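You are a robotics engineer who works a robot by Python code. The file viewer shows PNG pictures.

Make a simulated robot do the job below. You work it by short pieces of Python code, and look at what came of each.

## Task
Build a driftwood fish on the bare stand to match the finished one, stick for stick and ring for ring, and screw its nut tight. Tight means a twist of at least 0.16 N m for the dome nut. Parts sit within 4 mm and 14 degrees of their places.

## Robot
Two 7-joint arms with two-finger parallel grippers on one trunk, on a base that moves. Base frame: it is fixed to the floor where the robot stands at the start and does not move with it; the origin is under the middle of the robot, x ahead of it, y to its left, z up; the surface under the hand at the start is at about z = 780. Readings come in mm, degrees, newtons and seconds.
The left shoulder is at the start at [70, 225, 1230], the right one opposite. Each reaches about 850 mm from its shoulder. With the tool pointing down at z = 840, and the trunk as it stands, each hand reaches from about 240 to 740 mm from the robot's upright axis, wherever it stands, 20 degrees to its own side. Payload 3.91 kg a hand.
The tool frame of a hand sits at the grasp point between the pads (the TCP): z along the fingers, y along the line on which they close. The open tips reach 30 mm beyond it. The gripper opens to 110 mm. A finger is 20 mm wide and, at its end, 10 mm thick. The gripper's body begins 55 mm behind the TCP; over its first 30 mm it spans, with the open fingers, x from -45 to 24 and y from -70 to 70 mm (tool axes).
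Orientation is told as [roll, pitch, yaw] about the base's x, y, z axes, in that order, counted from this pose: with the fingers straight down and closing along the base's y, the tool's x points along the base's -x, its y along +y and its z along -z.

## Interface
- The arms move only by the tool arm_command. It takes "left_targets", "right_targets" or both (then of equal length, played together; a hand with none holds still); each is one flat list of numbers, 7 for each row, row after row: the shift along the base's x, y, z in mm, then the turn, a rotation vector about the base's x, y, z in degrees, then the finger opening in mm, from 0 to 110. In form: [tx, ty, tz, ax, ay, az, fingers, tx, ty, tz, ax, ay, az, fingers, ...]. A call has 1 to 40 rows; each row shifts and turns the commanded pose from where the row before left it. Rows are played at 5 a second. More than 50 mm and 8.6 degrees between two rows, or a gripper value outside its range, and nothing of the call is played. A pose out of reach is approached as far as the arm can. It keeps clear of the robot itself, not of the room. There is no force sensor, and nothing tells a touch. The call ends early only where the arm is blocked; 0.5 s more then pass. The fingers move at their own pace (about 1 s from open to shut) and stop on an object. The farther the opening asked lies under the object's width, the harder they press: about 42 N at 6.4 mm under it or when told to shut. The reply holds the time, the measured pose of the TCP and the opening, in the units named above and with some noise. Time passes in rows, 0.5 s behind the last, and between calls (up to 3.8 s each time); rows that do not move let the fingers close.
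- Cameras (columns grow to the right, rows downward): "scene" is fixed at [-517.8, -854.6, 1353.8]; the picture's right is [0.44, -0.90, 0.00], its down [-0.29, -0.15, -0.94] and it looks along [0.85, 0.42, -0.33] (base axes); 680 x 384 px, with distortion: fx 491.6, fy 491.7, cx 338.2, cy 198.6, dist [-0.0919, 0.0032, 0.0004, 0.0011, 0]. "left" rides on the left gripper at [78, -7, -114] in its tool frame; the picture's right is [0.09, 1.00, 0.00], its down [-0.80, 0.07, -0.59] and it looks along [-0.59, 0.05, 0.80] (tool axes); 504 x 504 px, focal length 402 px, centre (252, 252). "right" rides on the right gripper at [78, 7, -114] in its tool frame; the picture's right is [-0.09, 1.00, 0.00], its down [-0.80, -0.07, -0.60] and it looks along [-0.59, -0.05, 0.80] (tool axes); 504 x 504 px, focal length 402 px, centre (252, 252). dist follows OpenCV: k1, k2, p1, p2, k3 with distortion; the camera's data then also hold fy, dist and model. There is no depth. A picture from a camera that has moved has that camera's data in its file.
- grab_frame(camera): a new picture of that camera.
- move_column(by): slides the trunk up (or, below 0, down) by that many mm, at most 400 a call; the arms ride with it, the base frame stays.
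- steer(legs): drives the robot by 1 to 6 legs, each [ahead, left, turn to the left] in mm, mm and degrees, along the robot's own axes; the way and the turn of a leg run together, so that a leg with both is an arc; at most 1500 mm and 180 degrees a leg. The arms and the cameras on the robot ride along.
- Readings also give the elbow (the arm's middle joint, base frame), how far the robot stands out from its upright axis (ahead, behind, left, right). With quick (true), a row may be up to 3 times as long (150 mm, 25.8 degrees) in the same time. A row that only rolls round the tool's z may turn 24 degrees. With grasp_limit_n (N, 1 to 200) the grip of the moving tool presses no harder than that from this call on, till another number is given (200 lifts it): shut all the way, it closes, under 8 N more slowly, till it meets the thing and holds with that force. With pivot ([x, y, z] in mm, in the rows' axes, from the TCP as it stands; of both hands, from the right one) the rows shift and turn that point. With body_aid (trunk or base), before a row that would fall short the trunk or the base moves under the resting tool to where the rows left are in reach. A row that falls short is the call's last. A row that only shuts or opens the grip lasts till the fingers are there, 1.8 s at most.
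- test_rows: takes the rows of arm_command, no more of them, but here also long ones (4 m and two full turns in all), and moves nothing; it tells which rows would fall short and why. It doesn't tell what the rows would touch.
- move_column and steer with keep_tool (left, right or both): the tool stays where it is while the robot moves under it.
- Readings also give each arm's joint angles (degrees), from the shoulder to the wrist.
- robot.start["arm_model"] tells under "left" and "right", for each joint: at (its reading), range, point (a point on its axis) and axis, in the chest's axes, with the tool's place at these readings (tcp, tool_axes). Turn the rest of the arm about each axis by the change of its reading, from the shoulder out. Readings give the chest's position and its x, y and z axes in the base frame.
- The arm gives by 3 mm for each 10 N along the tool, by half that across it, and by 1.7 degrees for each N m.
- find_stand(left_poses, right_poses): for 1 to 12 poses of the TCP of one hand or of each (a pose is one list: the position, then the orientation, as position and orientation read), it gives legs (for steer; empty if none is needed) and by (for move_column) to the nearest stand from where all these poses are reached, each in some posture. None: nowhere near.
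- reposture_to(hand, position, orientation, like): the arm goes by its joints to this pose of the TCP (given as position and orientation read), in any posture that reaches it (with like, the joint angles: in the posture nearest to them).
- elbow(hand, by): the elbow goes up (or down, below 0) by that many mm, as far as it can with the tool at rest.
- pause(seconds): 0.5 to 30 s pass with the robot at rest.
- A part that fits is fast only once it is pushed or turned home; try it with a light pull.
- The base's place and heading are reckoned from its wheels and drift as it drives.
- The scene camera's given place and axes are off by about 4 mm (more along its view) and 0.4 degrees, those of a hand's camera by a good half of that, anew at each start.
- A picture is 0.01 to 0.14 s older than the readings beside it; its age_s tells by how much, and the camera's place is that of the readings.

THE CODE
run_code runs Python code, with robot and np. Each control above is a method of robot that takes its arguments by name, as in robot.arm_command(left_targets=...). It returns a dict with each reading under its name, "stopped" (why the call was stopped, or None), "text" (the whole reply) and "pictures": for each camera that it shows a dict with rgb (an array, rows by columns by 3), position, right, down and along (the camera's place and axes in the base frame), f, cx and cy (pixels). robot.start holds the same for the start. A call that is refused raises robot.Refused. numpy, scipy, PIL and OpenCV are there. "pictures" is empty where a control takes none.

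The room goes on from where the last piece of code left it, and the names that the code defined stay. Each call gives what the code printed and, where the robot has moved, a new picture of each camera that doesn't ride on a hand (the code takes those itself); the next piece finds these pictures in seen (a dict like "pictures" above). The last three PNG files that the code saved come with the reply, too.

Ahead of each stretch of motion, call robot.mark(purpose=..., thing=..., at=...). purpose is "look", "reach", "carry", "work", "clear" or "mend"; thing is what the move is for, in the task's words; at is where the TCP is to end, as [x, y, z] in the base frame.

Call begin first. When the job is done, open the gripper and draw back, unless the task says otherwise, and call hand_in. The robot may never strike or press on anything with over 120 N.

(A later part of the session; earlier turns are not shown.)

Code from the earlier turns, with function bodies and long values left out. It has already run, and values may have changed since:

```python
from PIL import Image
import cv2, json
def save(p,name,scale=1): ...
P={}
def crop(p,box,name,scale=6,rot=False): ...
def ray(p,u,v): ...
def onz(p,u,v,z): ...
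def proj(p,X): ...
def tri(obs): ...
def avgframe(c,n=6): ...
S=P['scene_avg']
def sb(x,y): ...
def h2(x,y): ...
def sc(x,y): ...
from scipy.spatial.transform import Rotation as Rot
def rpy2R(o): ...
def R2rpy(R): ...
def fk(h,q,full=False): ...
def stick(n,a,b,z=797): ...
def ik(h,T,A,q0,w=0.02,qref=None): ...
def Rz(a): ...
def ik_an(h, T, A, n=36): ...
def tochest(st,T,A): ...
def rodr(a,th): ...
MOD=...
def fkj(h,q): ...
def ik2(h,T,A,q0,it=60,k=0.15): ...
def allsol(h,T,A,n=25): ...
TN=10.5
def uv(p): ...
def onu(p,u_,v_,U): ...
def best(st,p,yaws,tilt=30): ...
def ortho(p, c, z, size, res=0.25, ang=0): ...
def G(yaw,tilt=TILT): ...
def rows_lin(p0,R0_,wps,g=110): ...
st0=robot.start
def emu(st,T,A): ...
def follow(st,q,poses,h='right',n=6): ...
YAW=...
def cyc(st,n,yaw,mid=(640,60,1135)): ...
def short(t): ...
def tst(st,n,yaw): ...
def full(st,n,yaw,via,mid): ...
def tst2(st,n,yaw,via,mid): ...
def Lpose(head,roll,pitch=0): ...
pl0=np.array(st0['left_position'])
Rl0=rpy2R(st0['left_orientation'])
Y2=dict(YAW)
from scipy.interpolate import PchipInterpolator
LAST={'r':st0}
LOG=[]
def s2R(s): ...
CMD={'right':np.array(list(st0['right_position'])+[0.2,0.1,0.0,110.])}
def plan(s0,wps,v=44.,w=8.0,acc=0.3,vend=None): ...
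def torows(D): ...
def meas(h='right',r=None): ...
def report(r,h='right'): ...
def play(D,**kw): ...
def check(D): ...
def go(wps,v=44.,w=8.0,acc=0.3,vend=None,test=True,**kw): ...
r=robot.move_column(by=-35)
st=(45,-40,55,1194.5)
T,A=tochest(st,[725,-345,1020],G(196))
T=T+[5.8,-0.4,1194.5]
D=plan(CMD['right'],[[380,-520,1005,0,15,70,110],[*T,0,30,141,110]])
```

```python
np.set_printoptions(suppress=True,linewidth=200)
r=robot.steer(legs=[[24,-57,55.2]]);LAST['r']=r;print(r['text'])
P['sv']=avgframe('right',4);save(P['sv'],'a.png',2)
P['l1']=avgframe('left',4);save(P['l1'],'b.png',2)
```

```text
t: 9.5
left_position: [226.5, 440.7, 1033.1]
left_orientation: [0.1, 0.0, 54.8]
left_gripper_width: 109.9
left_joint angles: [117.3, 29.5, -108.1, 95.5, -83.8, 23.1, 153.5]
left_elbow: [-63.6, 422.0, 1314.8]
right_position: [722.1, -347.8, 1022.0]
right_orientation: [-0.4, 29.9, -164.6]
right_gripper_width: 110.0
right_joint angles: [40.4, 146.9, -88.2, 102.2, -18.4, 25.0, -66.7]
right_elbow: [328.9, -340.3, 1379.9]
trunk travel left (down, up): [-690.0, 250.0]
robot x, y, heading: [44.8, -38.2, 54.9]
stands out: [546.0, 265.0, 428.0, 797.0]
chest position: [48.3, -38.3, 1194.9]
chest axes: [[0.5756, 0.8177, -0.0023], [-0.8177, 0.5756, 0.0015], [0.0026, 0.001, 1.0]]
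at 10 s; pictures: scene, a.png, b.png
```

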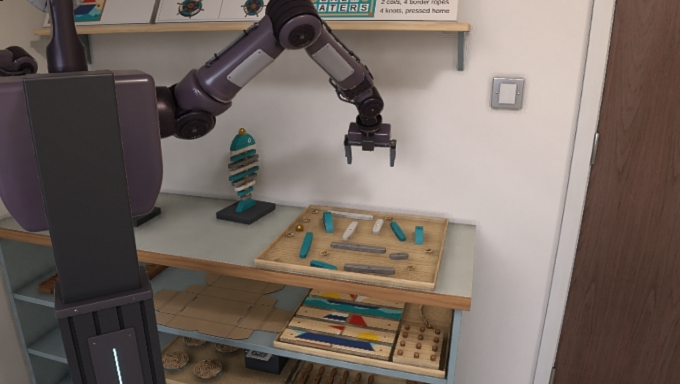

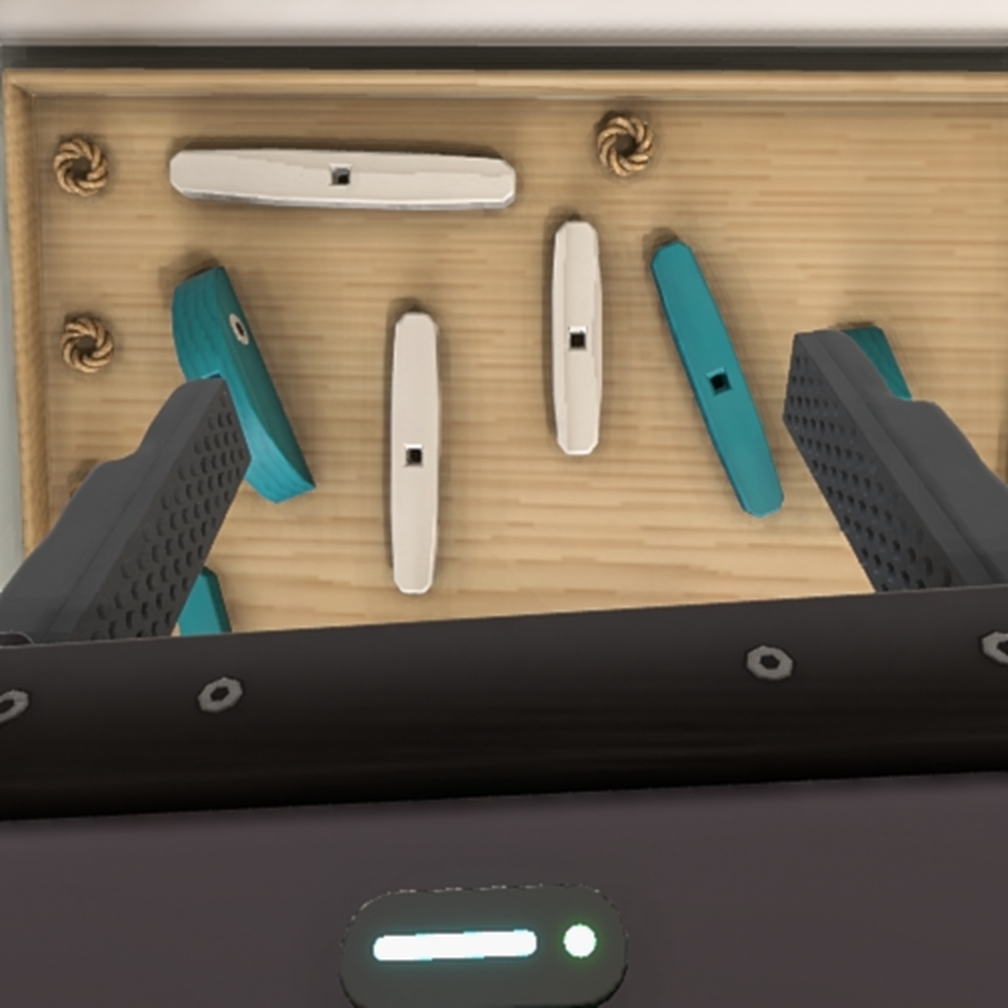

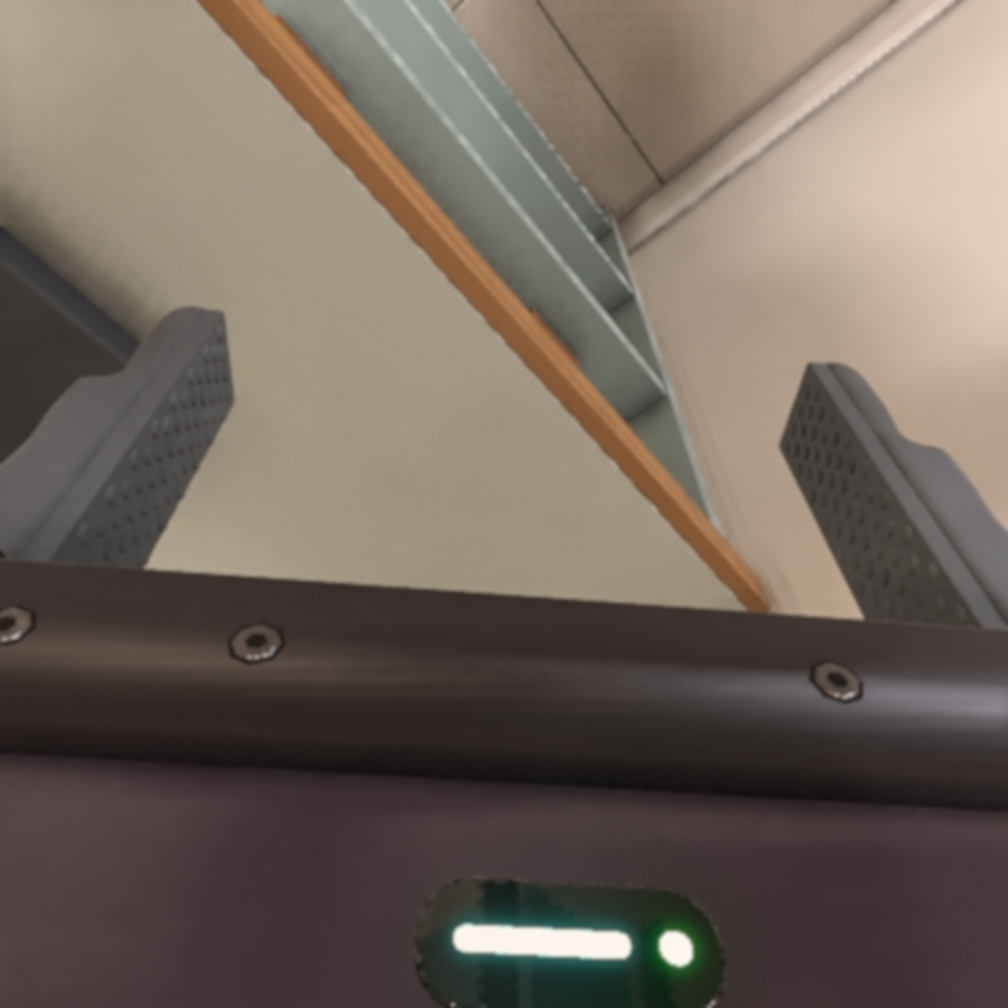

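```python
S2=avgframe('scene',6);crop(S2,(20,10,130,80),'a.png',9)
SV=P['sv']
im,bk=ortho(SV,(735,-340),797,(480,280),0.35,TN);Image.fromarray(im).save('b.png')
for n,s,r in [('whiteM',(635,206),(414,456)),('ring0',(420,100),(80,167)),('ring5',(860,140),(625,145)),('trayBL',(392,62),(8,72))]:
    print(n,*[np.round(x,1) for x in tri([(S,*sb(*s)),(SV,*h2(*r))])])
print('wall',[uv(onz(SV,*h2(*q),780)).round() for q in [(100,44),(500,44),(900,44)]])
print('rim back',[uv(onz(SV,*h2(*q),796)).round() for q in [(100,72),(500,71),(900,71),(500,84)]])
```

```text
whiteM [ 703.5 -292.9  792.1] [[ 1.1  0.2]
 [-3.5  0.6]]
ring0 [ 803.4 -115.3  783.8] [[ 0.8  0.4]
 [-3.3 -0.1]]
ring5 [ 855.1 -356.3  786.3] [[ 1.9 -0.3]
 [-6.7  2. ]]
trayBL [837.3 -79.1 788.7] [[ 0.9  0.5]
 [-4.3 -0.4]]
wall [array([ 824., -273.]), array([ 823., -456.]), array([ 822., -630.])]
rim back [array([ 805., -281.]), array([ 805., -457.]), array([ 804., -625.]), array([ 800., -457.])]
at 10 s; pictures: a.png, b.png
```

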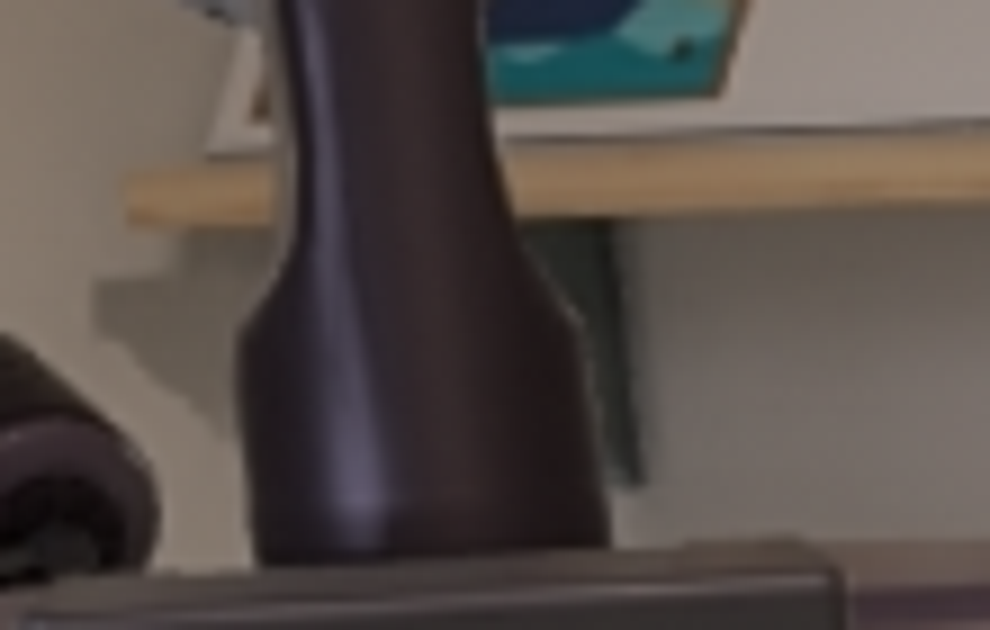

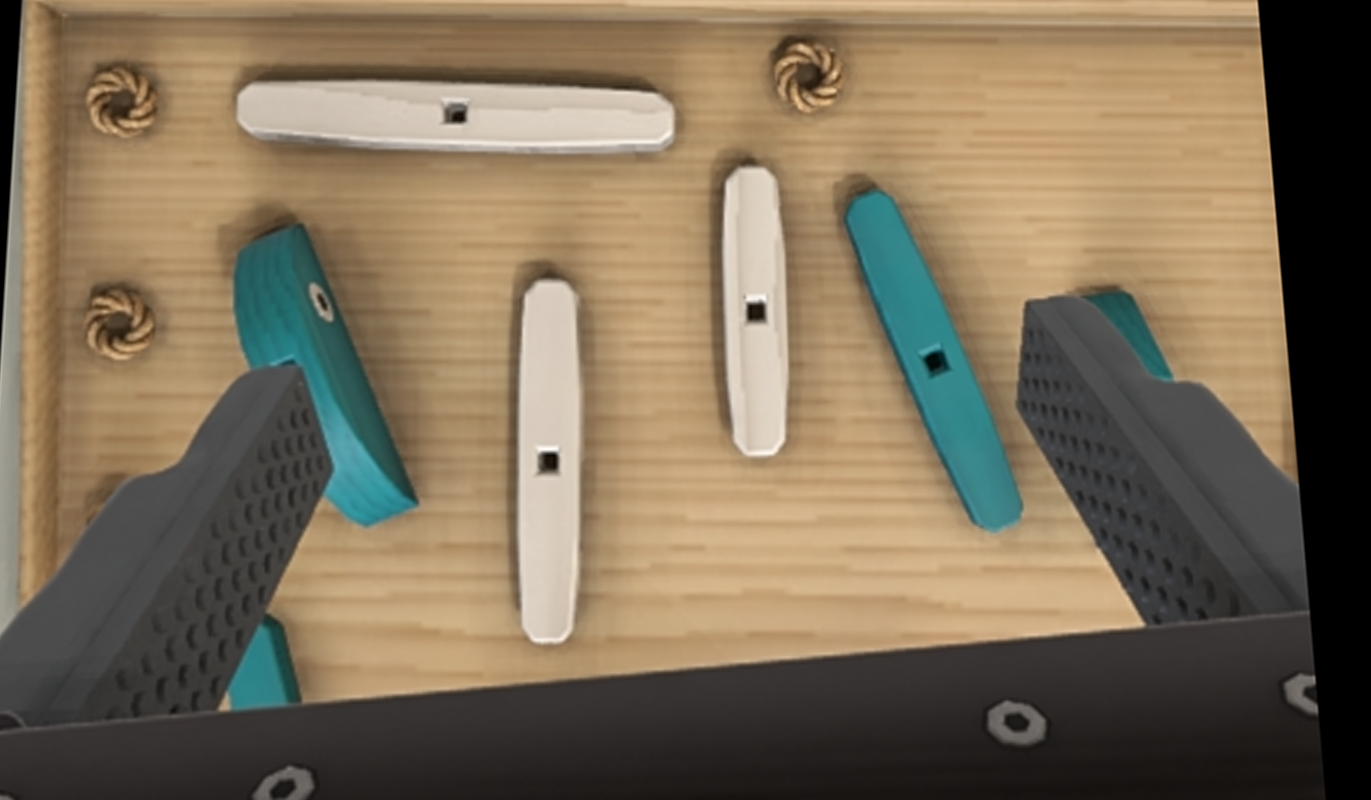

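```python
b=onu(S2,90,50,823);vb=uv(b)[1]
for ov in (20,50,80):
    o,d=ray(S2,34,32);n=np.array([-np.sin(np.radians(TN)),np.cos(np.radians(TN)),0]);X=o+d*(vb+ov-o@n)/(d@n);print('shelf front u',ov,uv(X).round(),X[2].round())
CMD['right']=meas('right');CMD['right'][5]=195.4
D=plan(CMD['right'],[[748,-484,905,0,30,196,56]],v=25)
pl=np.array(LAST['r']['left_position']);Rl=rpy2R(LAST['r']['left_orientation'])
LT=np.array([340,440,935.]);LA=Lpose(-4,-90,0)
rv=Rot.from_matrix(LA@Rl.T).as_rotvec(degrees=True);print(rv,np.linalg.norm(rv))
n=22;s=np.linspace(0,1,n+1);s=np.interp(s,np.linspace(0,1,101),np.r_[0,np.cumsum(np.minimum(1,np.minimum(np.arange(100)+.5,99.5-np.arange(100))/18))]);s/=s[-1]
lrows=[]
for a in np.diff(s): lrows+=list((LT-pl)*a)+list(rv*a)+[110]
print(np.diff(s).max()*np.linalg.norm(rv),len(D))
D=np.vstack([D]+[D[-1:]]*(n+1-len(D)))
print(robot.test_rows(left_targets=[float(x) for x in lrows],right_targets=torows(D))['text'])
```

```text
shelf front u 20 [601. 634.] 1369.0
shelf front u 50 [629. 664.] 1369.0
shelf front u 80 [657. 694.] 1369.0
[-30.53198524 -85.74377597  24.43374522] 94.24014614788209
5.223954886246244 12
every row is in reach
at 10 s; pictures: scene
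```

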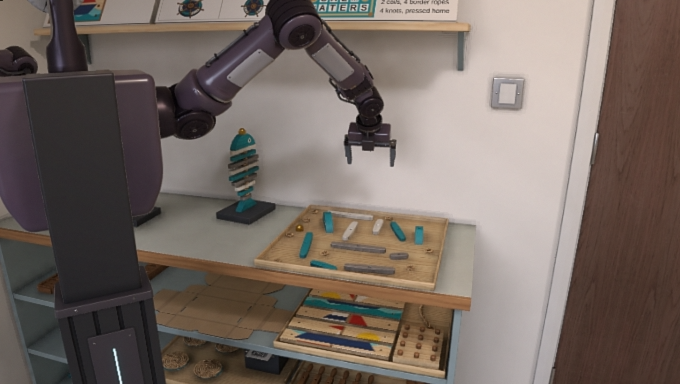

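```python
def lin_rows(p,R,T,A,n,g0=110,g1=110):
    rv=Rot.from_matrix(A@R.T).as_rotvec(degrees=True)
    s=np.interp(np.linspace(0,1,n+1),np.linspace(0,1,101),np.r_[0,np.cumsum(np.minimum(1,np.minimum(np.arange(100)+.5,99.5-np.arange(100))/18))]);s/=s[-1]
    rows=[]
    for a,b in zip(np.diff(s),s[1:]): rows+=list((np.array(T)-p)*a)+list(rv*a)+[g0+(g1-g0)*b]
    return [float(x) for x in rows]
LT1=np.array([310,440,1080.]);LA1=Lpose(-4,-90,-17)
n=18
lrows=lin_rows(pl,Rl,LT1,LA1,n)
D=plan(CMD['right'],[[748,-484,905,0,30,196,56]],v=18)
D=np.vstack([D]+[D[-1:]]*(n+1-len(D)));print(len(D),np.abs(np.array(lrows).reshape(-1,7)).max(0))
t=robot.test_rows(left_targets=lrows,right_targets=torows(D))['text'];print(t)
if 'every row' in t:
    robot.mark(purpose='reach',thing='tail (the left hand looks at the shelf over the bare stand)',at=[748,-484,905])
    r=play(D,left_targets=lrows);print(r['left_position'],r['left_orientation'],r['left_joint angles'],r['left_elbow'])
    P['l2']=avgframe('left',4);Image.fromarray(np.rot90(P['l2']['rgb'].astype(np.uint8),1)).resize((1008,1008),Image.BICUBIC).save('b.png')
    P['tail_h']=avgframe('right',4);save(P['tail_h'],'a.png',2)
```

```text
19 [  5.65718157   0.04742547   3.17750678   2.45625532   6.89796632   1.45439554 110.        ]
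every row is in reach
t 14.2 stopped None | meas [ 747.4 -483.6  904.1    0.4   30.   196.4   56.1] | err [-0.6  0.4 -0.9  0.4  0.   0.4] | q [  57.  126. -117.   69.   -5.   34.  -76.] elbow [ 396. -369. 1278.] chest z 1198.3
[308.5, 439.9, 1080.5] [-107.0, 0.1, 86.0] [66.7, 58.2, -98.8, 108.2, 36.8, 17.0, 163.5] [-206.3, 418.3, 1126.1]
at 14 s; pictures: scene, b.png, a.png
```

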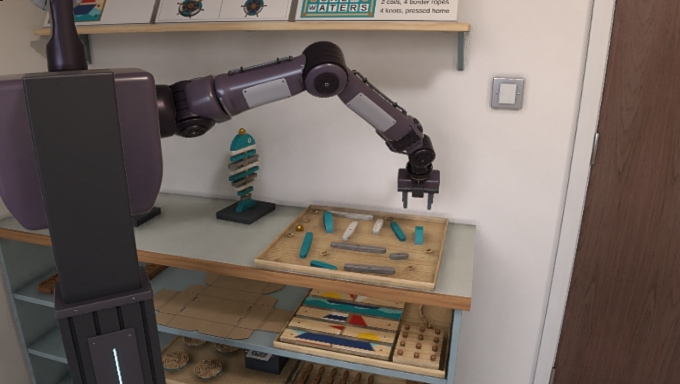

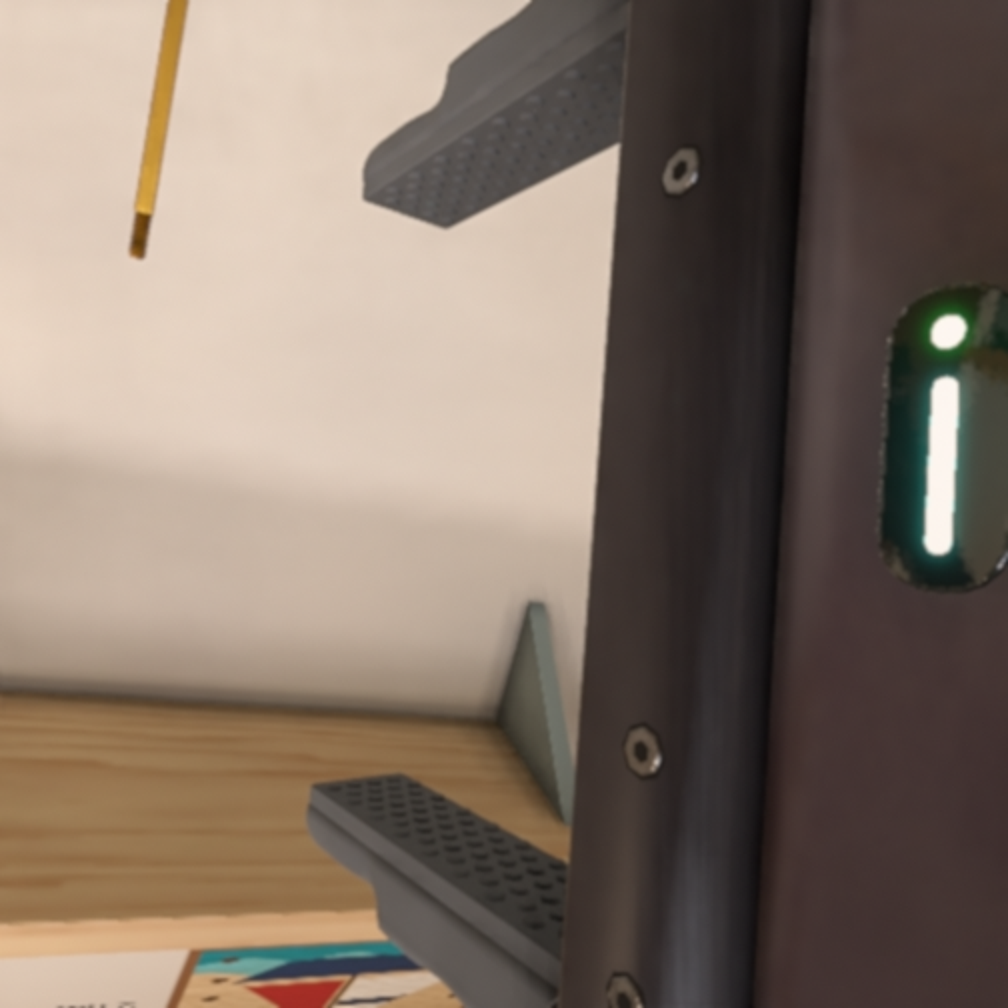

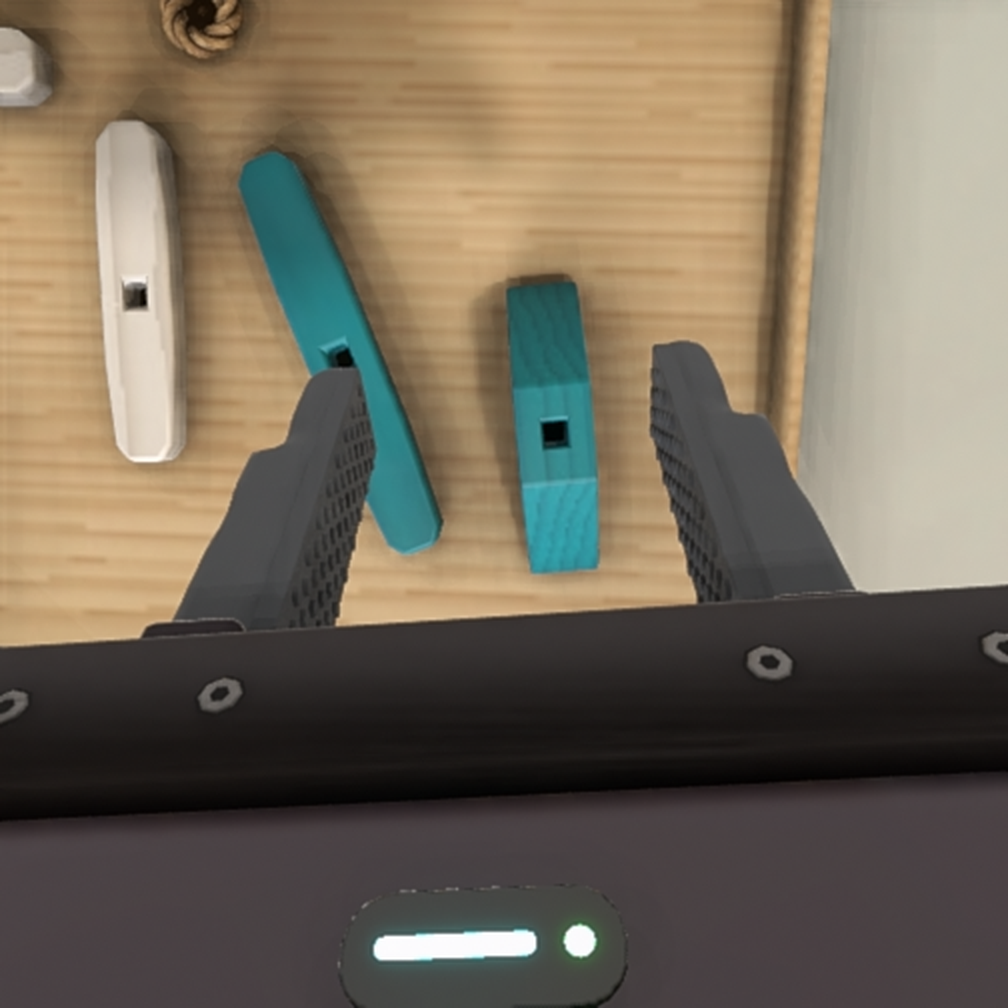

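```python
def lb(X,Y): return (504-Y/2-0.5,X/2-0.5)
L2=P['l2']
w=[onu(L2,*lb(*q),823) for q in [(60,692),(480,721)]];print(np.round(w))
for z in (1350,w[0][2]):
    print(z,[uv(onz(L2,*lb(*q),z)).round() for q in [(50,921),(350,911)]])
print('rod tip',onu(L2,*lb(137,258),567).round(1),'shoulder',onu(L2,*lb(144,214),567).round(1))
TH=P['tail_h']
crop(TH,(20,0,320,300),'a.png',4)
crop(SV,(260,40,410,270),'b.png',5)
crop(np.rot90(L2['rgb'],-1),(400,350,470,460),'c.png',9)
```

```text
[[ 758.  424. 1356.]
 [ 702.  731. 1358.]]
1350 [array([601., 308.]), array([601., 445.])]
1355.5812178092565 [array([607., 308.]), array([607., 447.])]
rod tip [ 502.1  402.5 1057.2] shoulder [ 502.1  402.5 1042.5]
at 14 s; pictures: a.png, b.png, c.png
```

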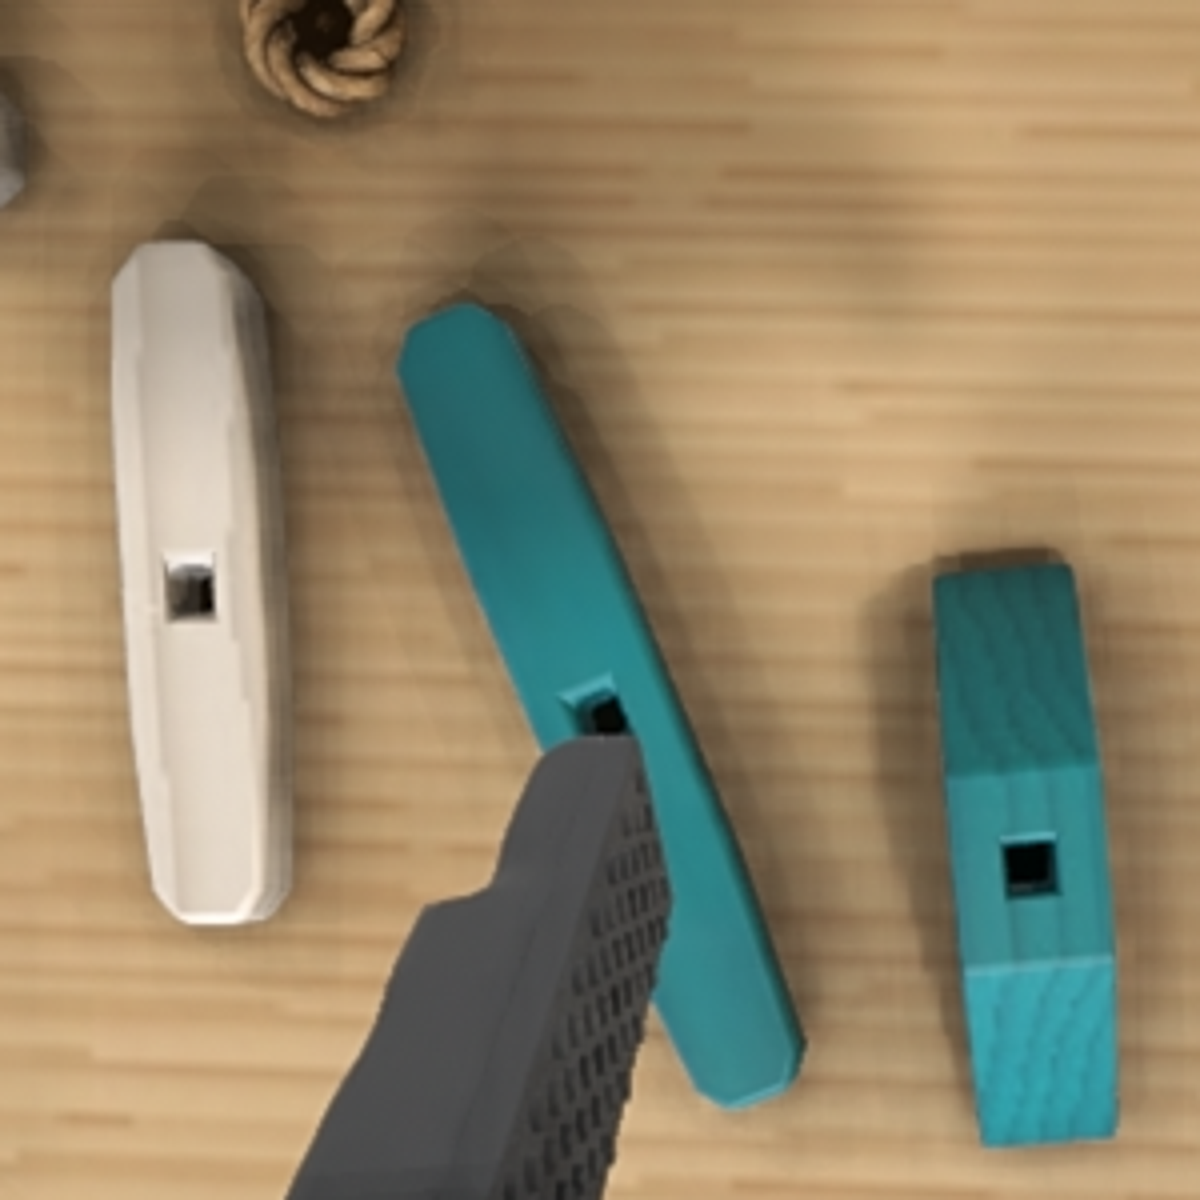

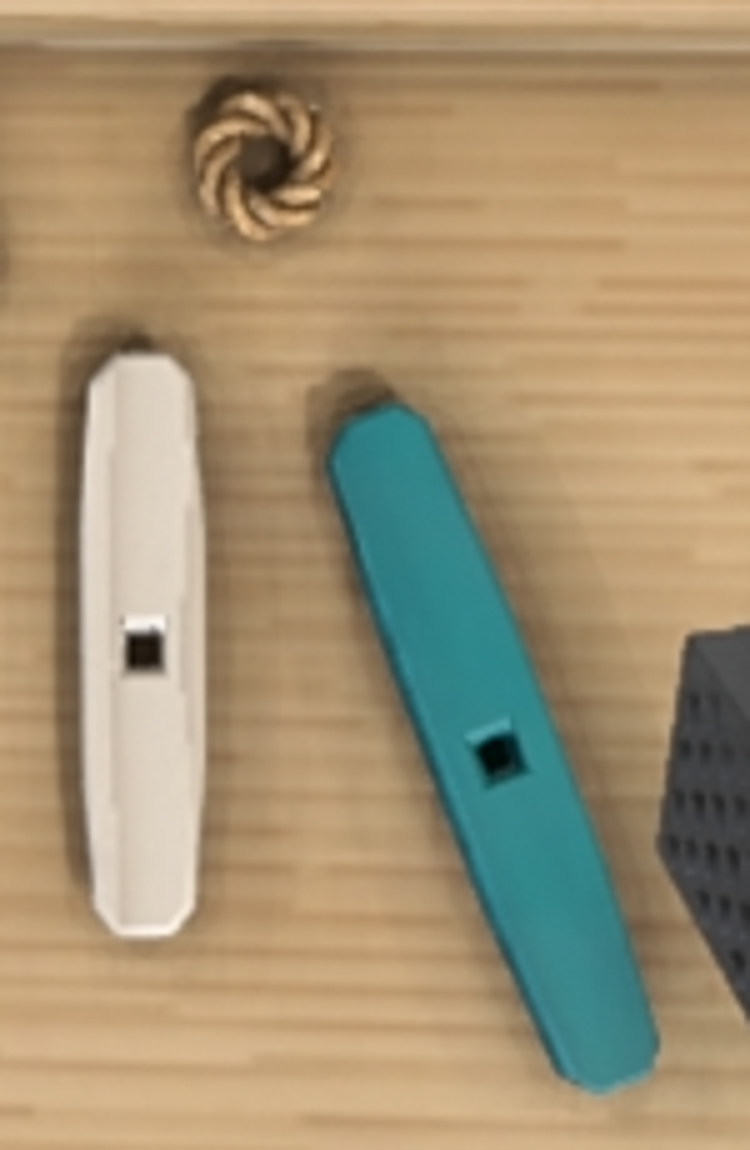

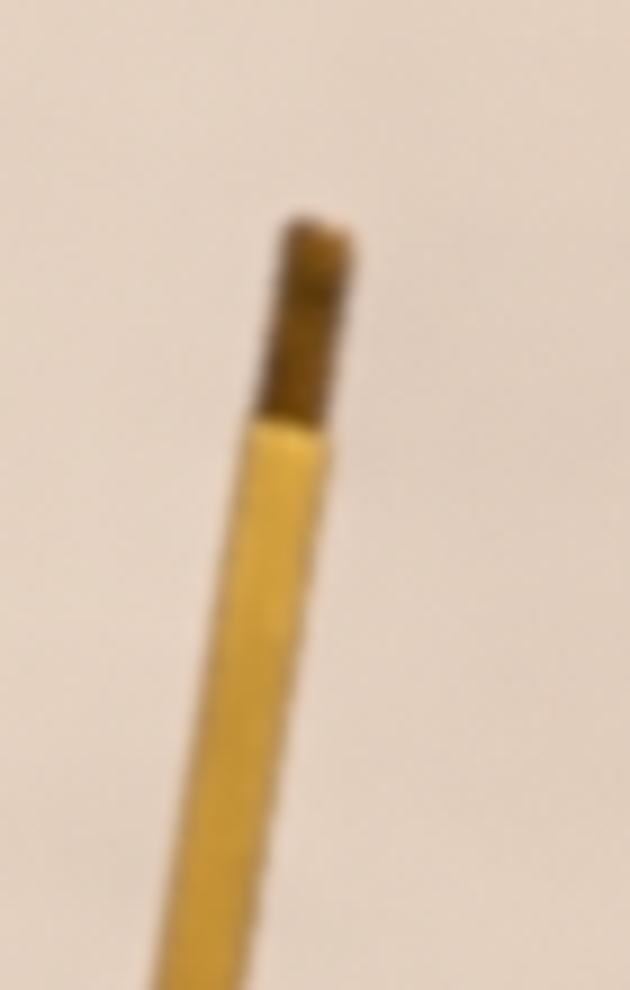

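```python
def chest(r=None):
    r=r or LAST['r'];return np.array(r['chest position']),np.array(r['chest axes']).T
def armpts(q,h='right',r=None):
    c,Rc=chest(r);T,A,J,pts,axs=fkj(h,np.array(q,float));return np.vstack([pts,T])@Rc.T+c,Rc@A,axs@Rc.T
r=LAST['r'];pts,A,axs=armpts(r['right_joint angles']);print(pts.round(),r['right_elbow'],r['right_position'])
S3=avgframe('scene',4);k=5
im=cv2.resize(S3['rgb'].astype(np.uint8),None,fx=k,fy=k,interpolation=cv2.INTER_CUBIC)
for i,rad in [(3,60),(4,45),(5,45)]:
    u_=proj(S3,pts[i]);dist=np.linalg.norm(pts[i]-S3['position']);cv2.circle(im,tuple(((u_+.5)*k).astype(int)),int(rad/dist*491*k),(0,255,0),1)
Image.fromarray(im[150:1100,1300:2350]).save('a.png')
def shelfd(X):
    u_=X[...,0]*np.cos(np.radians(TN))+X[...,1]*np.sin(np.radians(TN));z=X[...,2]
    return np.hypot(np.maximum(602-u_,0),np.maximum(1352-z,0))
def clear(q):
    p,_,_=armpts(q);s=np.linspace(0,1,12)[:,None]
    return min(shelfd(p[3])-62,(shelfd(p[3]+(p[4]-p[3])*s)-46).min(),(shelfd(p[4]+(p[5]-p[4])*s)-46).min())
def wsol(T,A,q0,k=0.0,it=40):
    c,Rc=chest();return ik2('right',Rc.T@(np.array(T)-c),Rc.T@A,q0,it=it,k=k)
for tilt in (30,38,45):
  for q0 in ([-60,140,30,70,-60,50,-90],[-45,130,20,70,-50,50,-90],[-66,147,50,70,-70,40,-90],[-30,130,-10,70,-30,70,-120]):
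    A=G(282,tilt);T=np.array([502,403,1068])-25*A[:,2]+[0,0,4]
    q,e,m=wsol(T,A,q0);p,_,_=armpts(q);print(tilt,q.round(),round(e,1),'elbow',uv(p[3]).round(),p[3][2].round(),'j5',uv(p[4]).round(),p[4][2].round(),'clear',clear(q).round())
```

```text
[[ 212.  -73. 1199.]
 [ 269. -113. 1198.]
 [ 303. -192. 1228.]
 [ 394. -375. 1280.]
 [ 603. -485. 1119.]
 [ 653. -513. 1070.]
 [ 679. -505. 1022.]
 [ 745. -487.  906.]] [395.7, -368.7, 1277.7] [747.4, -483.6, 904.1]
30 [-52. 145.  54.  89. -45.  26. -73.] 0.0 elbow [ 503. -127.] 1347.0 j5 [539. 155.] 1312.0 clear 29.0
30 [-49. 147.  49.  89. -40.  28. -70.] 1.6 elbow [ 495. -126.] 1360.0 j5 [539. 152.] 1310.0 clear 30.0
30 [-59. 143.  66.  87. -55.  22. -79.] 0.0 elbow [ 517. -127.] 1320.0 j5 [543. 157.] 1316.0 clear 23.0
30 [-48. 147.  48.  90. -39.  28. -70.] 5.2 elbow [ 494. -127.] 1362.0 j5 [541. 149.] 1309.0 clear 29.0
38 [-53. 138.  55.  95. -39.  20. -73.] 0.0 elbow [ 514. -159.] 1330.0 j5 [547. 123.] 1292.0 clear 28.0
38 [-48. 141.  47.  96. -32.  22. -69.] 0.0 elbow [ 503. -155.] 1351.0 j5 [545. 121.] 1290.0 clear 36.0
38 [-61. 135.  68.  94. -47.  17. -79.] 0.0 elbow [ 527. -160.] 1301.0 j5 [551. 124.] 1296.0 clear 29.0
38 [-43. 145.  39.  96. -24.  24. -65.] 0.0 elbow [ 490. -149.] 1371.0 j5 [544. 119.] 1287.0 clear 38.0
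45 [-55. 133.  56.  99. -32.  15. -75.] 0.0 elbow [ 521. -183.] 1313.0 j5 [553.  97.] 1272.0 clear 28.0
45 [-49. 136.  47. 100. -25.  17. -71.] 0.0 elbow [ 511. -179.] 1336.0 j5 [552.  96.] 1270.0 clear 31.0
45 [-64. 130.  69.  98. -41.  13. -80.] 0.0 elbow [ 531. -186.] 1283.0 j5 [556.  98.] 1274.0 clear 37.0
45 [-44. 139.  38. 100. -18.  18. -66.] 0.0 elbow [ 499. -171.] 1357.0 j5 [551.  95.] 1268.0 clear 40.0
at 14 s; pictures: a.png
```

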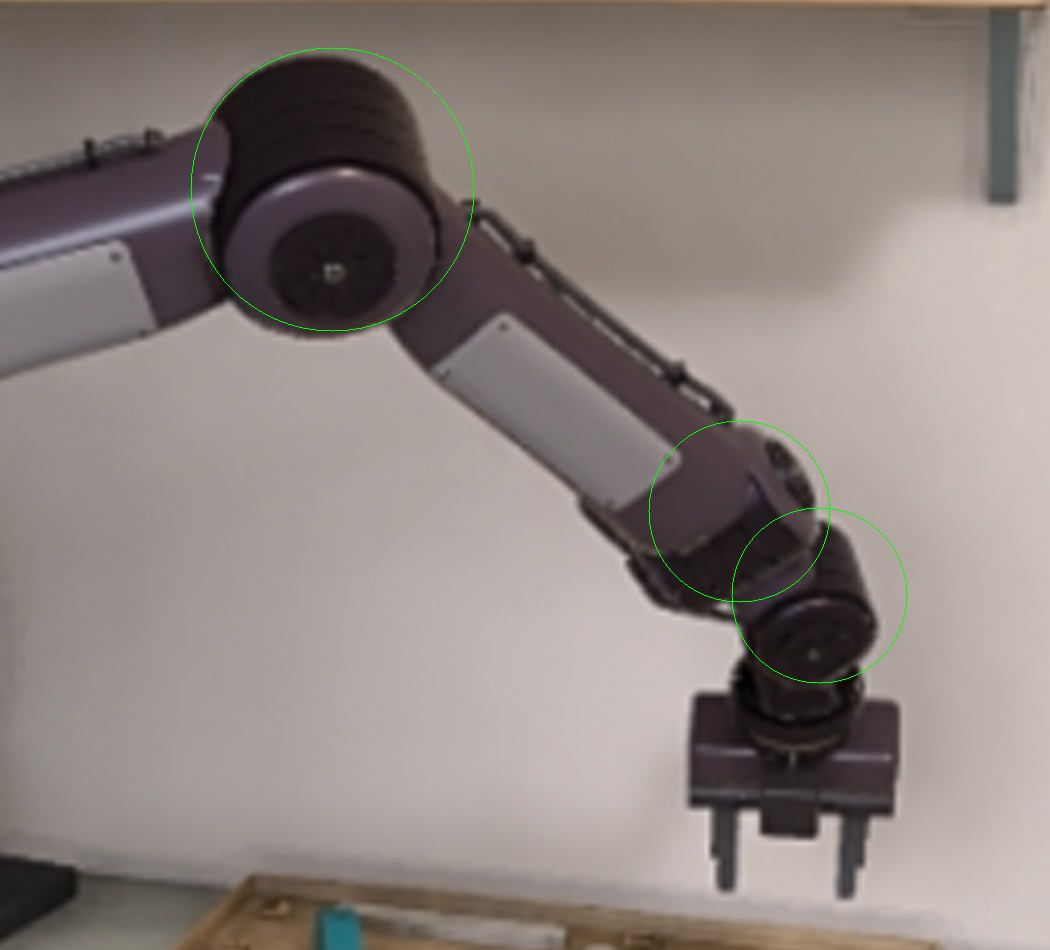

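```python
def sim(D,q,c,Rc,k=0.0,mode=0,sub=2,W=None):
    rg=MOD['right']['rg'];q=np.array(q,float);Q=[q.copy()];E=[0];mid=rg.mean(1);hw=(rg[:,1]-rg[:,0])/2
    for a,b in zip(D[:-1],D[1:]):
        for j in range(1,sub+1):
            s=a+(b-a)*j/sub;T=Rc.T@(s[:3]-c);A=Rc.T@s2R(s)
            for it in range(3):
                t,aa,J,_,_=fkj('right',q)
                e=np.r_[T-t,Rot.from_matrix(A@aa.T).as_rotvec()*300]
                if np.linalg.norm(e)>60: e*=60/np.linalg.norm(e)
                free=np.ones(7,bool)
                for _ in range(4):
                    Jf=J*free;Jp=Jf.T@np.linalg.inv(Jf@Jf.T+100*np.eye(6));dq=Jp@e
                    if it==0 and k:
                        x=(q-mid)/hw
                        g=-x if mode==0 else (-x**3 if mode==1 else -np.sign(x)*np.maximum(np.abs(x)-0.8,0)*5)
                        dq=dq+(np.diag(free*1.)-Jp@Jf)@g*k
                    qn=q+np.degrees(dq);bad=free&((qn<rg[:,0])|(qn>rg[:,1]))&(((q<=rg[:,0]+1e-6)&(dq<0))|((q>=rg[:,1]-1e-6)&(dq>0)))
                    if not bad.any(): break
                    free&=~bad
                q=np.clip(qn,rg[:,0],rg[:,1])
        t,aa,*_=fkj('right',q);E.append(np.linalg.norm(np.r_[T-t,Rot.from_matrix(A@aa.T).as_rotvec()*300]));Q.append(q.copy())
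    return np.array(Q),np.array(E)
D1=plan(np.array([417.4,-327,1004.4,0.2,0.1,0,110]),[[380,-520,1005,0,15,70,110],[139,-732.4,1020,0,30,141,110]])
D2=plan(np.array([722.1,-347.8,1022,-0.4,29.9,195.4,110]),[[748,-484,905,0,30,196,56]],v=18)
for k,mode in [(0,0),(0.02,0),(0.1,0),(0.05,1),(0.2,1),(0.05,2)]:
    Q1,E1=sim(D1,[-25.9,126.3,23.9,117.9,-67.7,24.8,138.6],np.array([3.6,-1,1196]),np.eye(3),k,mode)
    Q2,E2=sim(D2,[40.4,146.9,-88.2,102.2,-18.4,25.0,-66.7],*chest(),k,mode)
    print(k,mode,Q1[-1].round(),Q2[-1].round(),E1.max().round(1))
print('real [40 147 -88 102 -18 25 -67] [57 126 -117 69 -5 34 -76]')
```

```text
0 0 [ 31. 146. -90. 102.  -7.  25. -60.] [  57.  126. -117.   68.   -6.   34.  -76.] 0.0
0.02 0 [ 32. 146. -90. 102.  -8.  25. -61.] [  54.  125. -118.   68.   -2.   34.  -73.] 0.0
0.1 0 [ 36. 146. -89. 102. -14.  25. -64.] [  47.  123. -120.   68.    9.   34.  -64.] 0.0
0.05 1 [ 34. 146. -89. 102. -11.  25. -62.] [  56.  126. -117.   68.   -5.   34.  -75.] 0.0
0.2 1 [ 43. 145. -87. 102. -22.  23. -69.] [  54.  125. -118.   68.   -2.   34.  -73.] 0.0
0.05 2 [ 34. 146. -89. 102. -12.  25. -63.] [  57.  126. -117.   68.   -6.   34.  -76.] 0.0
real [40 147 -88 102 -18 25 -67] [57 126 -117 69 -5 34 -76]
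at 14 s; pictures: none, as the robot has not moved
```

```python
def toolcam(p,r,h='right'):
    R=rpy2R(r[h+'_orientation']);T=np.array(r[h+'_position'])
    return dict(position=R.T@(p['position']-T),right=R.T@p['right'],down=R.T@p['down'],along=R.T@p['along'],f=p['f'],cx=p['cx'],cy=p['cy'])
TC=toolcam(TH,LAST['r']);print(TC)
def drawfing(p,w,box,k=10,cam=None):
    im=Image.fromarray(p['rgb'].astype(np.uint8)).crop(box);im=np.array(im.resize((im.width*k,im.height*k),Image.BICUBIC))
    for sy in (-1,1):
        pts=[proj(cam or TC,[x,sy*w/2,z]) for x,z in [(10,-20),(10,30),(-10,30),(-10,-20)]]
        for a in pts[1:3]: cv2.circle(im,tuple(((a+.5-box[:2])*k).astype(int)),3,(255,0,0),-1)
    return im
a=np.hstack([drawfing(P['pre'],110,(85,160,145,250)),drawfing(P['pre'],110,(370,150,430,240))]);Image.fromarray(a).save('a.png')
a=np.hstack([drawfing(TH,56.1,(145,160,205,250)),drawfing(TH,56.1,(310,150,370,240))]);Image.fromarray(a).save('b.png')
def gray(im): return cv2.cvtColor(im,cv2.COLOR_RGB2GRAY).astype(np.float32)
def hp(g,s=12): return g-cv2.GaussianBlur(g,(0,0),s)
def sweep(p1,p2,c,size,zs,res=0.4):
    out=[]
    for z in zs:
        a=hp(gray(ortho(p1,c,z,size,res,TN)[0]));b=hp(gray(ortho(p2,c,z,(size[0],size[1]+8),res,TN)[0]))
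        m=cv2.matchTemplate(b,a,cv2.TM_CCOEFF_NORMED).ravel();out.append((z,round(float(m.max()),3),(m.argmax()-(len(m)-1)/2)*res))
    return out
print(sweep(SV,TH,(830,-450),(70,50),np.arange(778,792,1.)))
print(tri([(SV,260+143/5-.5,40+646/5-.5),(TH,20+190/4-.5,587/4-.5)]))
print(tri([(SV,260+135/5-.5,40+353/5-.5),(TH,20+172/4-.5,242/4-.5)]))
```

```text
{'position': array([  77.74389797,    6.63361135, -114.07327263]), 'right': array([-0.08929122,  0.99609223, -0.00106615]), 'down': array([-0.80142156, -0.07238559, -0.5938174 ]), 'along': array([-0.59149017, -0.05209472,  0.80466108]), 'f': 401.8, 'cx': 252.0, 'cy': 252.0}
[(np.float64(778.0), 0.876, np.float64(0.8)), (np.float64(779.0), 0.866, np.float64(0.8)), (np.float64(780.0), 0.881, np.float64(1.2000000000000002)), (np.float64(781.0), 0.889, np.float64(1.2000000000000002)), (np.float64(782.0), 0.886, np.float64(1.2000000000000002)), (np.float64(783.0), 0.872, np.float64(1.2000000000000002)), (np.float64(784.0), 0.874, np.float64(1.6)), (np.float64(785.0), 0.879, np.float64(1.6)), (np.float64(786.0), 0.874, np.float64(1.6)), (np.float64(787.0), 0.857, np.float64(1.6)), (np.float64(788.0), 0.85, np.float64(2.0)), (np.float64(789.0), 0.854, np.float64(2.0)), (np.float64(790.0), 0.847, np.float64(2.0)), (np.float64(791.0), 0.829, np.float64(2.0))]
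(array([ 770.31360904, -358.44523082,  794.03563428]), [array([-0. ,  0.7]), array([ 0. , -1.1])])
(array([ 820.29411618, -346.51822863,  791.10644687]), [array([-0.1,  0.5]), array([ 0. , -0.8])])
at 14 s; pictures: a.png, b.png
```

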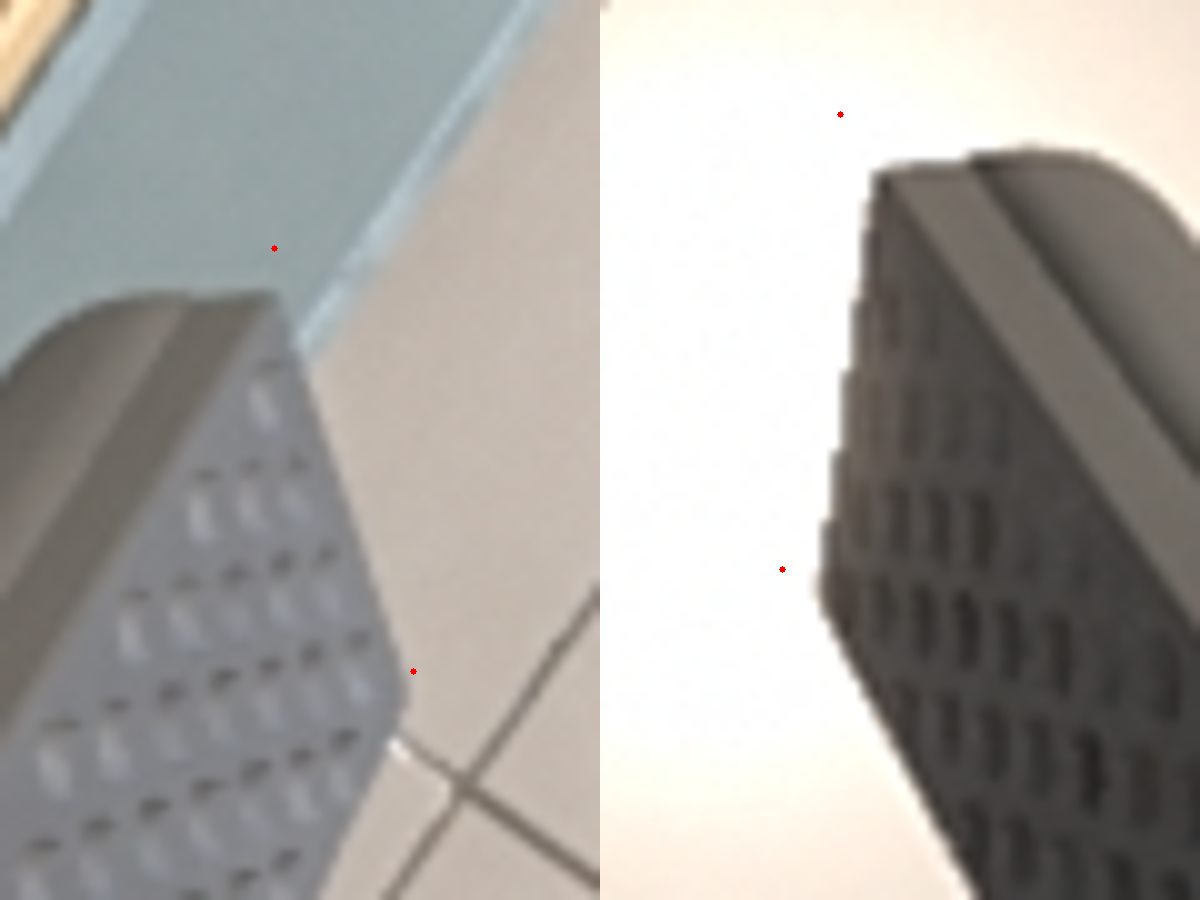

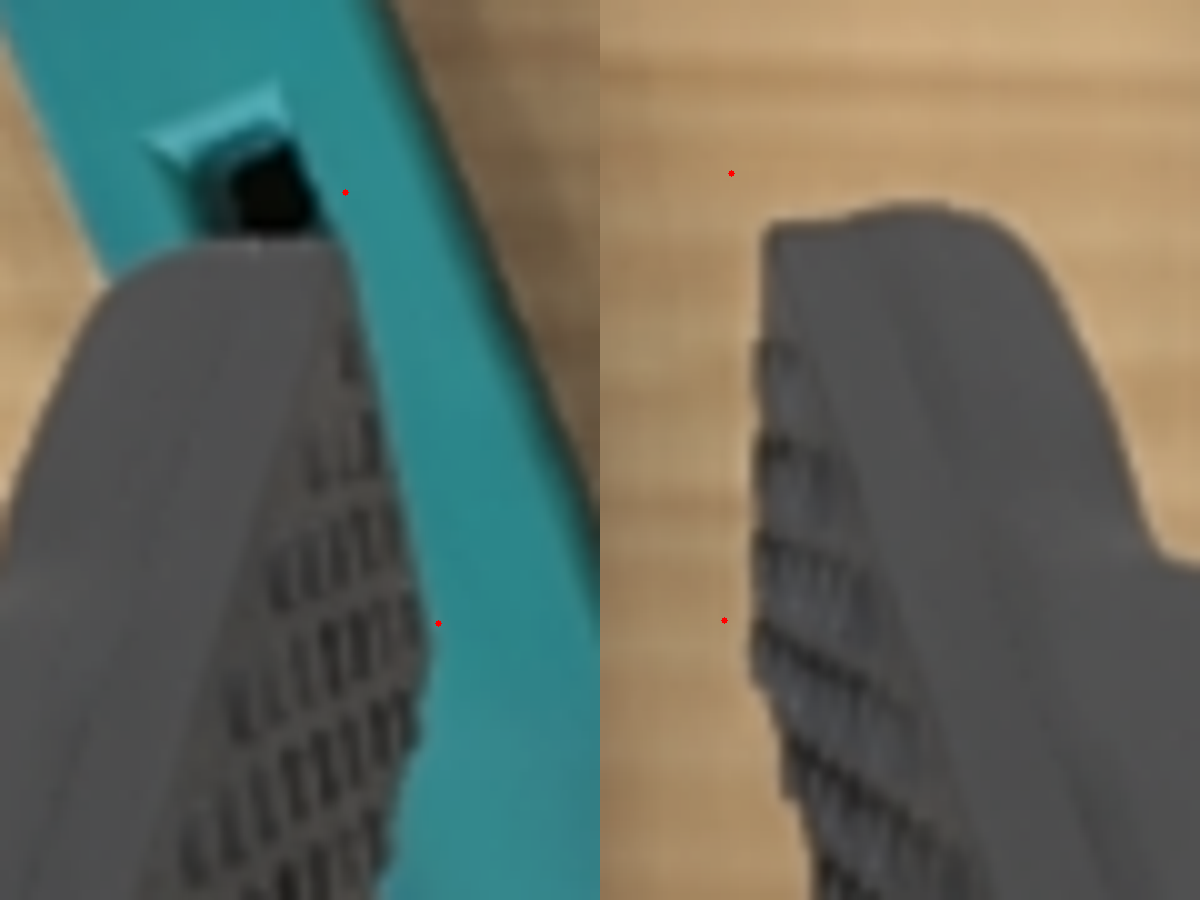

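```python
def shot(name,c='right',n=4):
    p=avgframe(c,n)
    if c=='right': p['cx']+=1.5;p['cy']+=3.0
    p['r']=LAST['r'];P[name]=p;return p
for p in (SV,TH): 
    if p['cx']==252: p['cx']+=1.5;p['cy']+=3.0
def ta(x,y): return (20+x/4-.5,y/4-.5)
for z in (783,786):
    c=[onz(TH,*ta(*q),z) for q in [(934,574),(1072,563),(1117,1136),(983,1147)]]
    print(z,np.round(c,1),'len',np.linalg.norm(c[0]-c[3]),'wid',np.linalg.norm(c[0]-c[1]),np.linalg.norm(c[2]-c[3]),np.mean(c,0))
for z in (810,815,820):
    c=[onz(TH,*ta(*q),z) for q in [(947,778),(1100,765),(1114,959),(966,970)]]
    d=c[0]+c[1]-c[2]-c[3]
    print(z,'len',np.linalg.norm(c[0]-c[3]),'wid',np.linalg.norm(c[0]-c[1]),np.linalg.norm(c[2]-c[3]),np.mean(c,0),np.degrees(np.arctan2(d[1],d[0])),onz(TH,*ta(1030,866),z))
def grid(im,res,step=5):
    im=im.copy();h,w=im.shape[:2]
    ov=im.copy()
    for k in range(-30,31):
        x=int(round((w-1)/2+k*step/res));y=int(round((h-1)/2+k*step/res));col=(255,0,0) if k==0 else (255,255,0)
        cv2.line(ov,(x,0),(x,h),col,1);cv2.line(ov,(0,y),(w,y),col,1)
    return cv2.addWeighted(im,0.7,ov,0.3,0)
cen=onz(TH,*ta(1030,866),815)
Image.fromarray(grid(ortho(TH,cen,815,(70,110),0.11,15.5)[0],0.11)).save('a.png')
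```

```text
783 [[ 797.4 -468.   783. ]
 [ 803.3 -488.9  783. ]
 [ 715.9 -515.4  783. ]
 [ 709.5 -494.5  783. ]] len 91.76245633902182 wid 21.681798079029424 21.89089918137192 [ 756.50830172 -491.69444601  783.        ]
786 [[ 796.9 -468.2  786. ]
 [ 802.8 -488.9  786. ]
 [ 716.4 -515.1  786. ]
 [ 710.1 -494.4  786. ]] len 90.69874934900228 wid 21.43046347996802 21.637140690088607 [ 756.53602619 -491.6319138   786.        ]
810 len 27.617151986981327 wid 21.82835269492059 21.375765936719294 [ 755.77469125 -492.04781115  810.        ] 17.02398524156512 [ 756.09604185 -491.73860378  810.        ]
815 len 27.02144120210265 wid 21.35750815879199 20.914683841449303 [ 755.84210516 -491.92382903  815.        ] 17.02398524156516 [ 756.15652412 -491.62129136  815.        ]
820 len 26.425730417223765 wid 20.8866636226634 20.453601746179228 [ 755.90951907 -491.79984691  820.        ] 17.023985241565207 [ 756.21700639 -491.50397894  820.        ]
at 14 s; pictures: a.png
```

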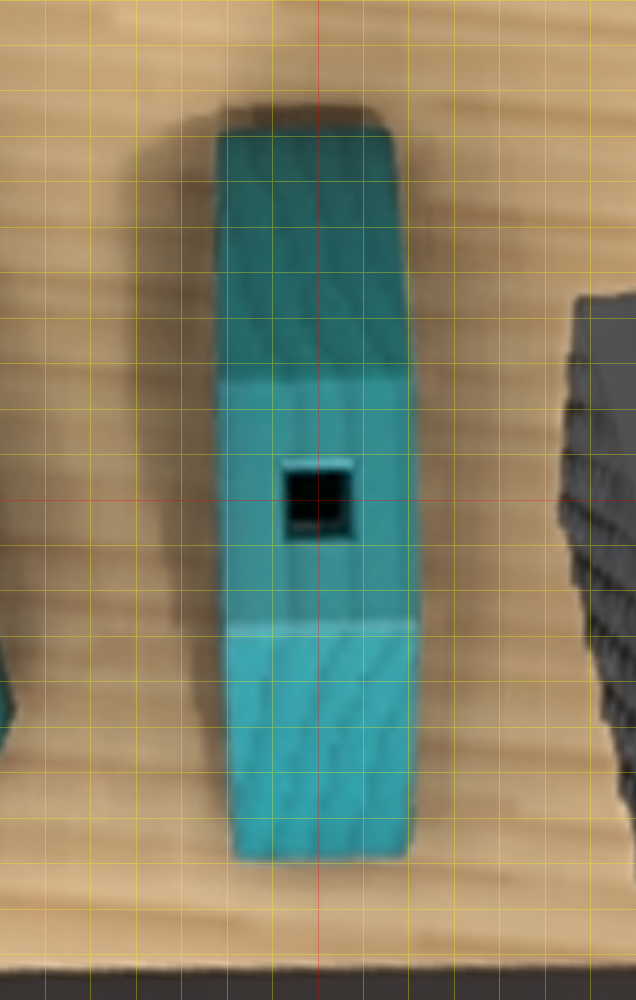

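```python
def off(): return np.r_[(meas()-CMD['right'])[:6],0]
def gpose(c,yaw,z,g,out=10.,tilt=30.):
    d=np.array([np.cos(np.radians(yaw+180)),np.sin(np.radians(yaw+180))])
    return np.array([*(np.array(c[:2])-out*d),z,0,tilt,yaw,g],float)
tg=gpose((756.2,-491.6),197,819,44)-off()
D=plan(CMD['right'],[tg+[0,0,35,0,0,0,0],tg],v=14,acc=0.35)
n=max(len(D)-1,10);D=np.vstack([D]+[D[-1:]]*(n+1-len(D)))
pl=np.array(LAST['r']['left_position']);Rl=rpy2R(LAST['r']['left_orientation'])
LT=np.array([342,428,938.]);LA=Lpose(-4,-90,0)
lrows=lin_rows(pl,Rl,LT,LA,n)
t=robot.test_rows(left_targets=lrows,right_targets=torows(D))['text'];print(n,t)
if 'every row' in t:
    robot.mark(purpose='reach',thing='tail',at=[float(x) for x in tg[:3]])
    r=play(D,left_targets=lrows);print(r['left_position'],r['left_orientation'],r['left_joint angles'],r['left_elbow'])
    def lsave(p,name,k=2): Image.fromarray(np.rot90(p['rgb'].astype(np.uint8),-1)).resize((504*k,504*k),Image.BICUBIC).save(name)
    lsave(shot('l3','left'),'b.png');save(shot('tail_g'),'a.png',2)
```

```text
10 every row is in reach
t 16.8 stopped None | meas [ 746.3 -495.5  819.7   -0.7   30.2  196.6   44.3] | err [-0.9 -0.6 -0.2 -0.3  0.2  0. ] | q [  76.  118. -138.   56.    1.   35.  -77.] elbow [ 417. -373. 1209.] chest z 1193.8
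[343.2, 426.5, 939.4] [-90.0, 0.3, 85.9] [65.1, 48.9, -106.3, 98.0, 28.6, 12.9, 159.0] [-164.7, 424.9, 1102.5]
at 17 s; pictures: scene, b.png, a.png
```

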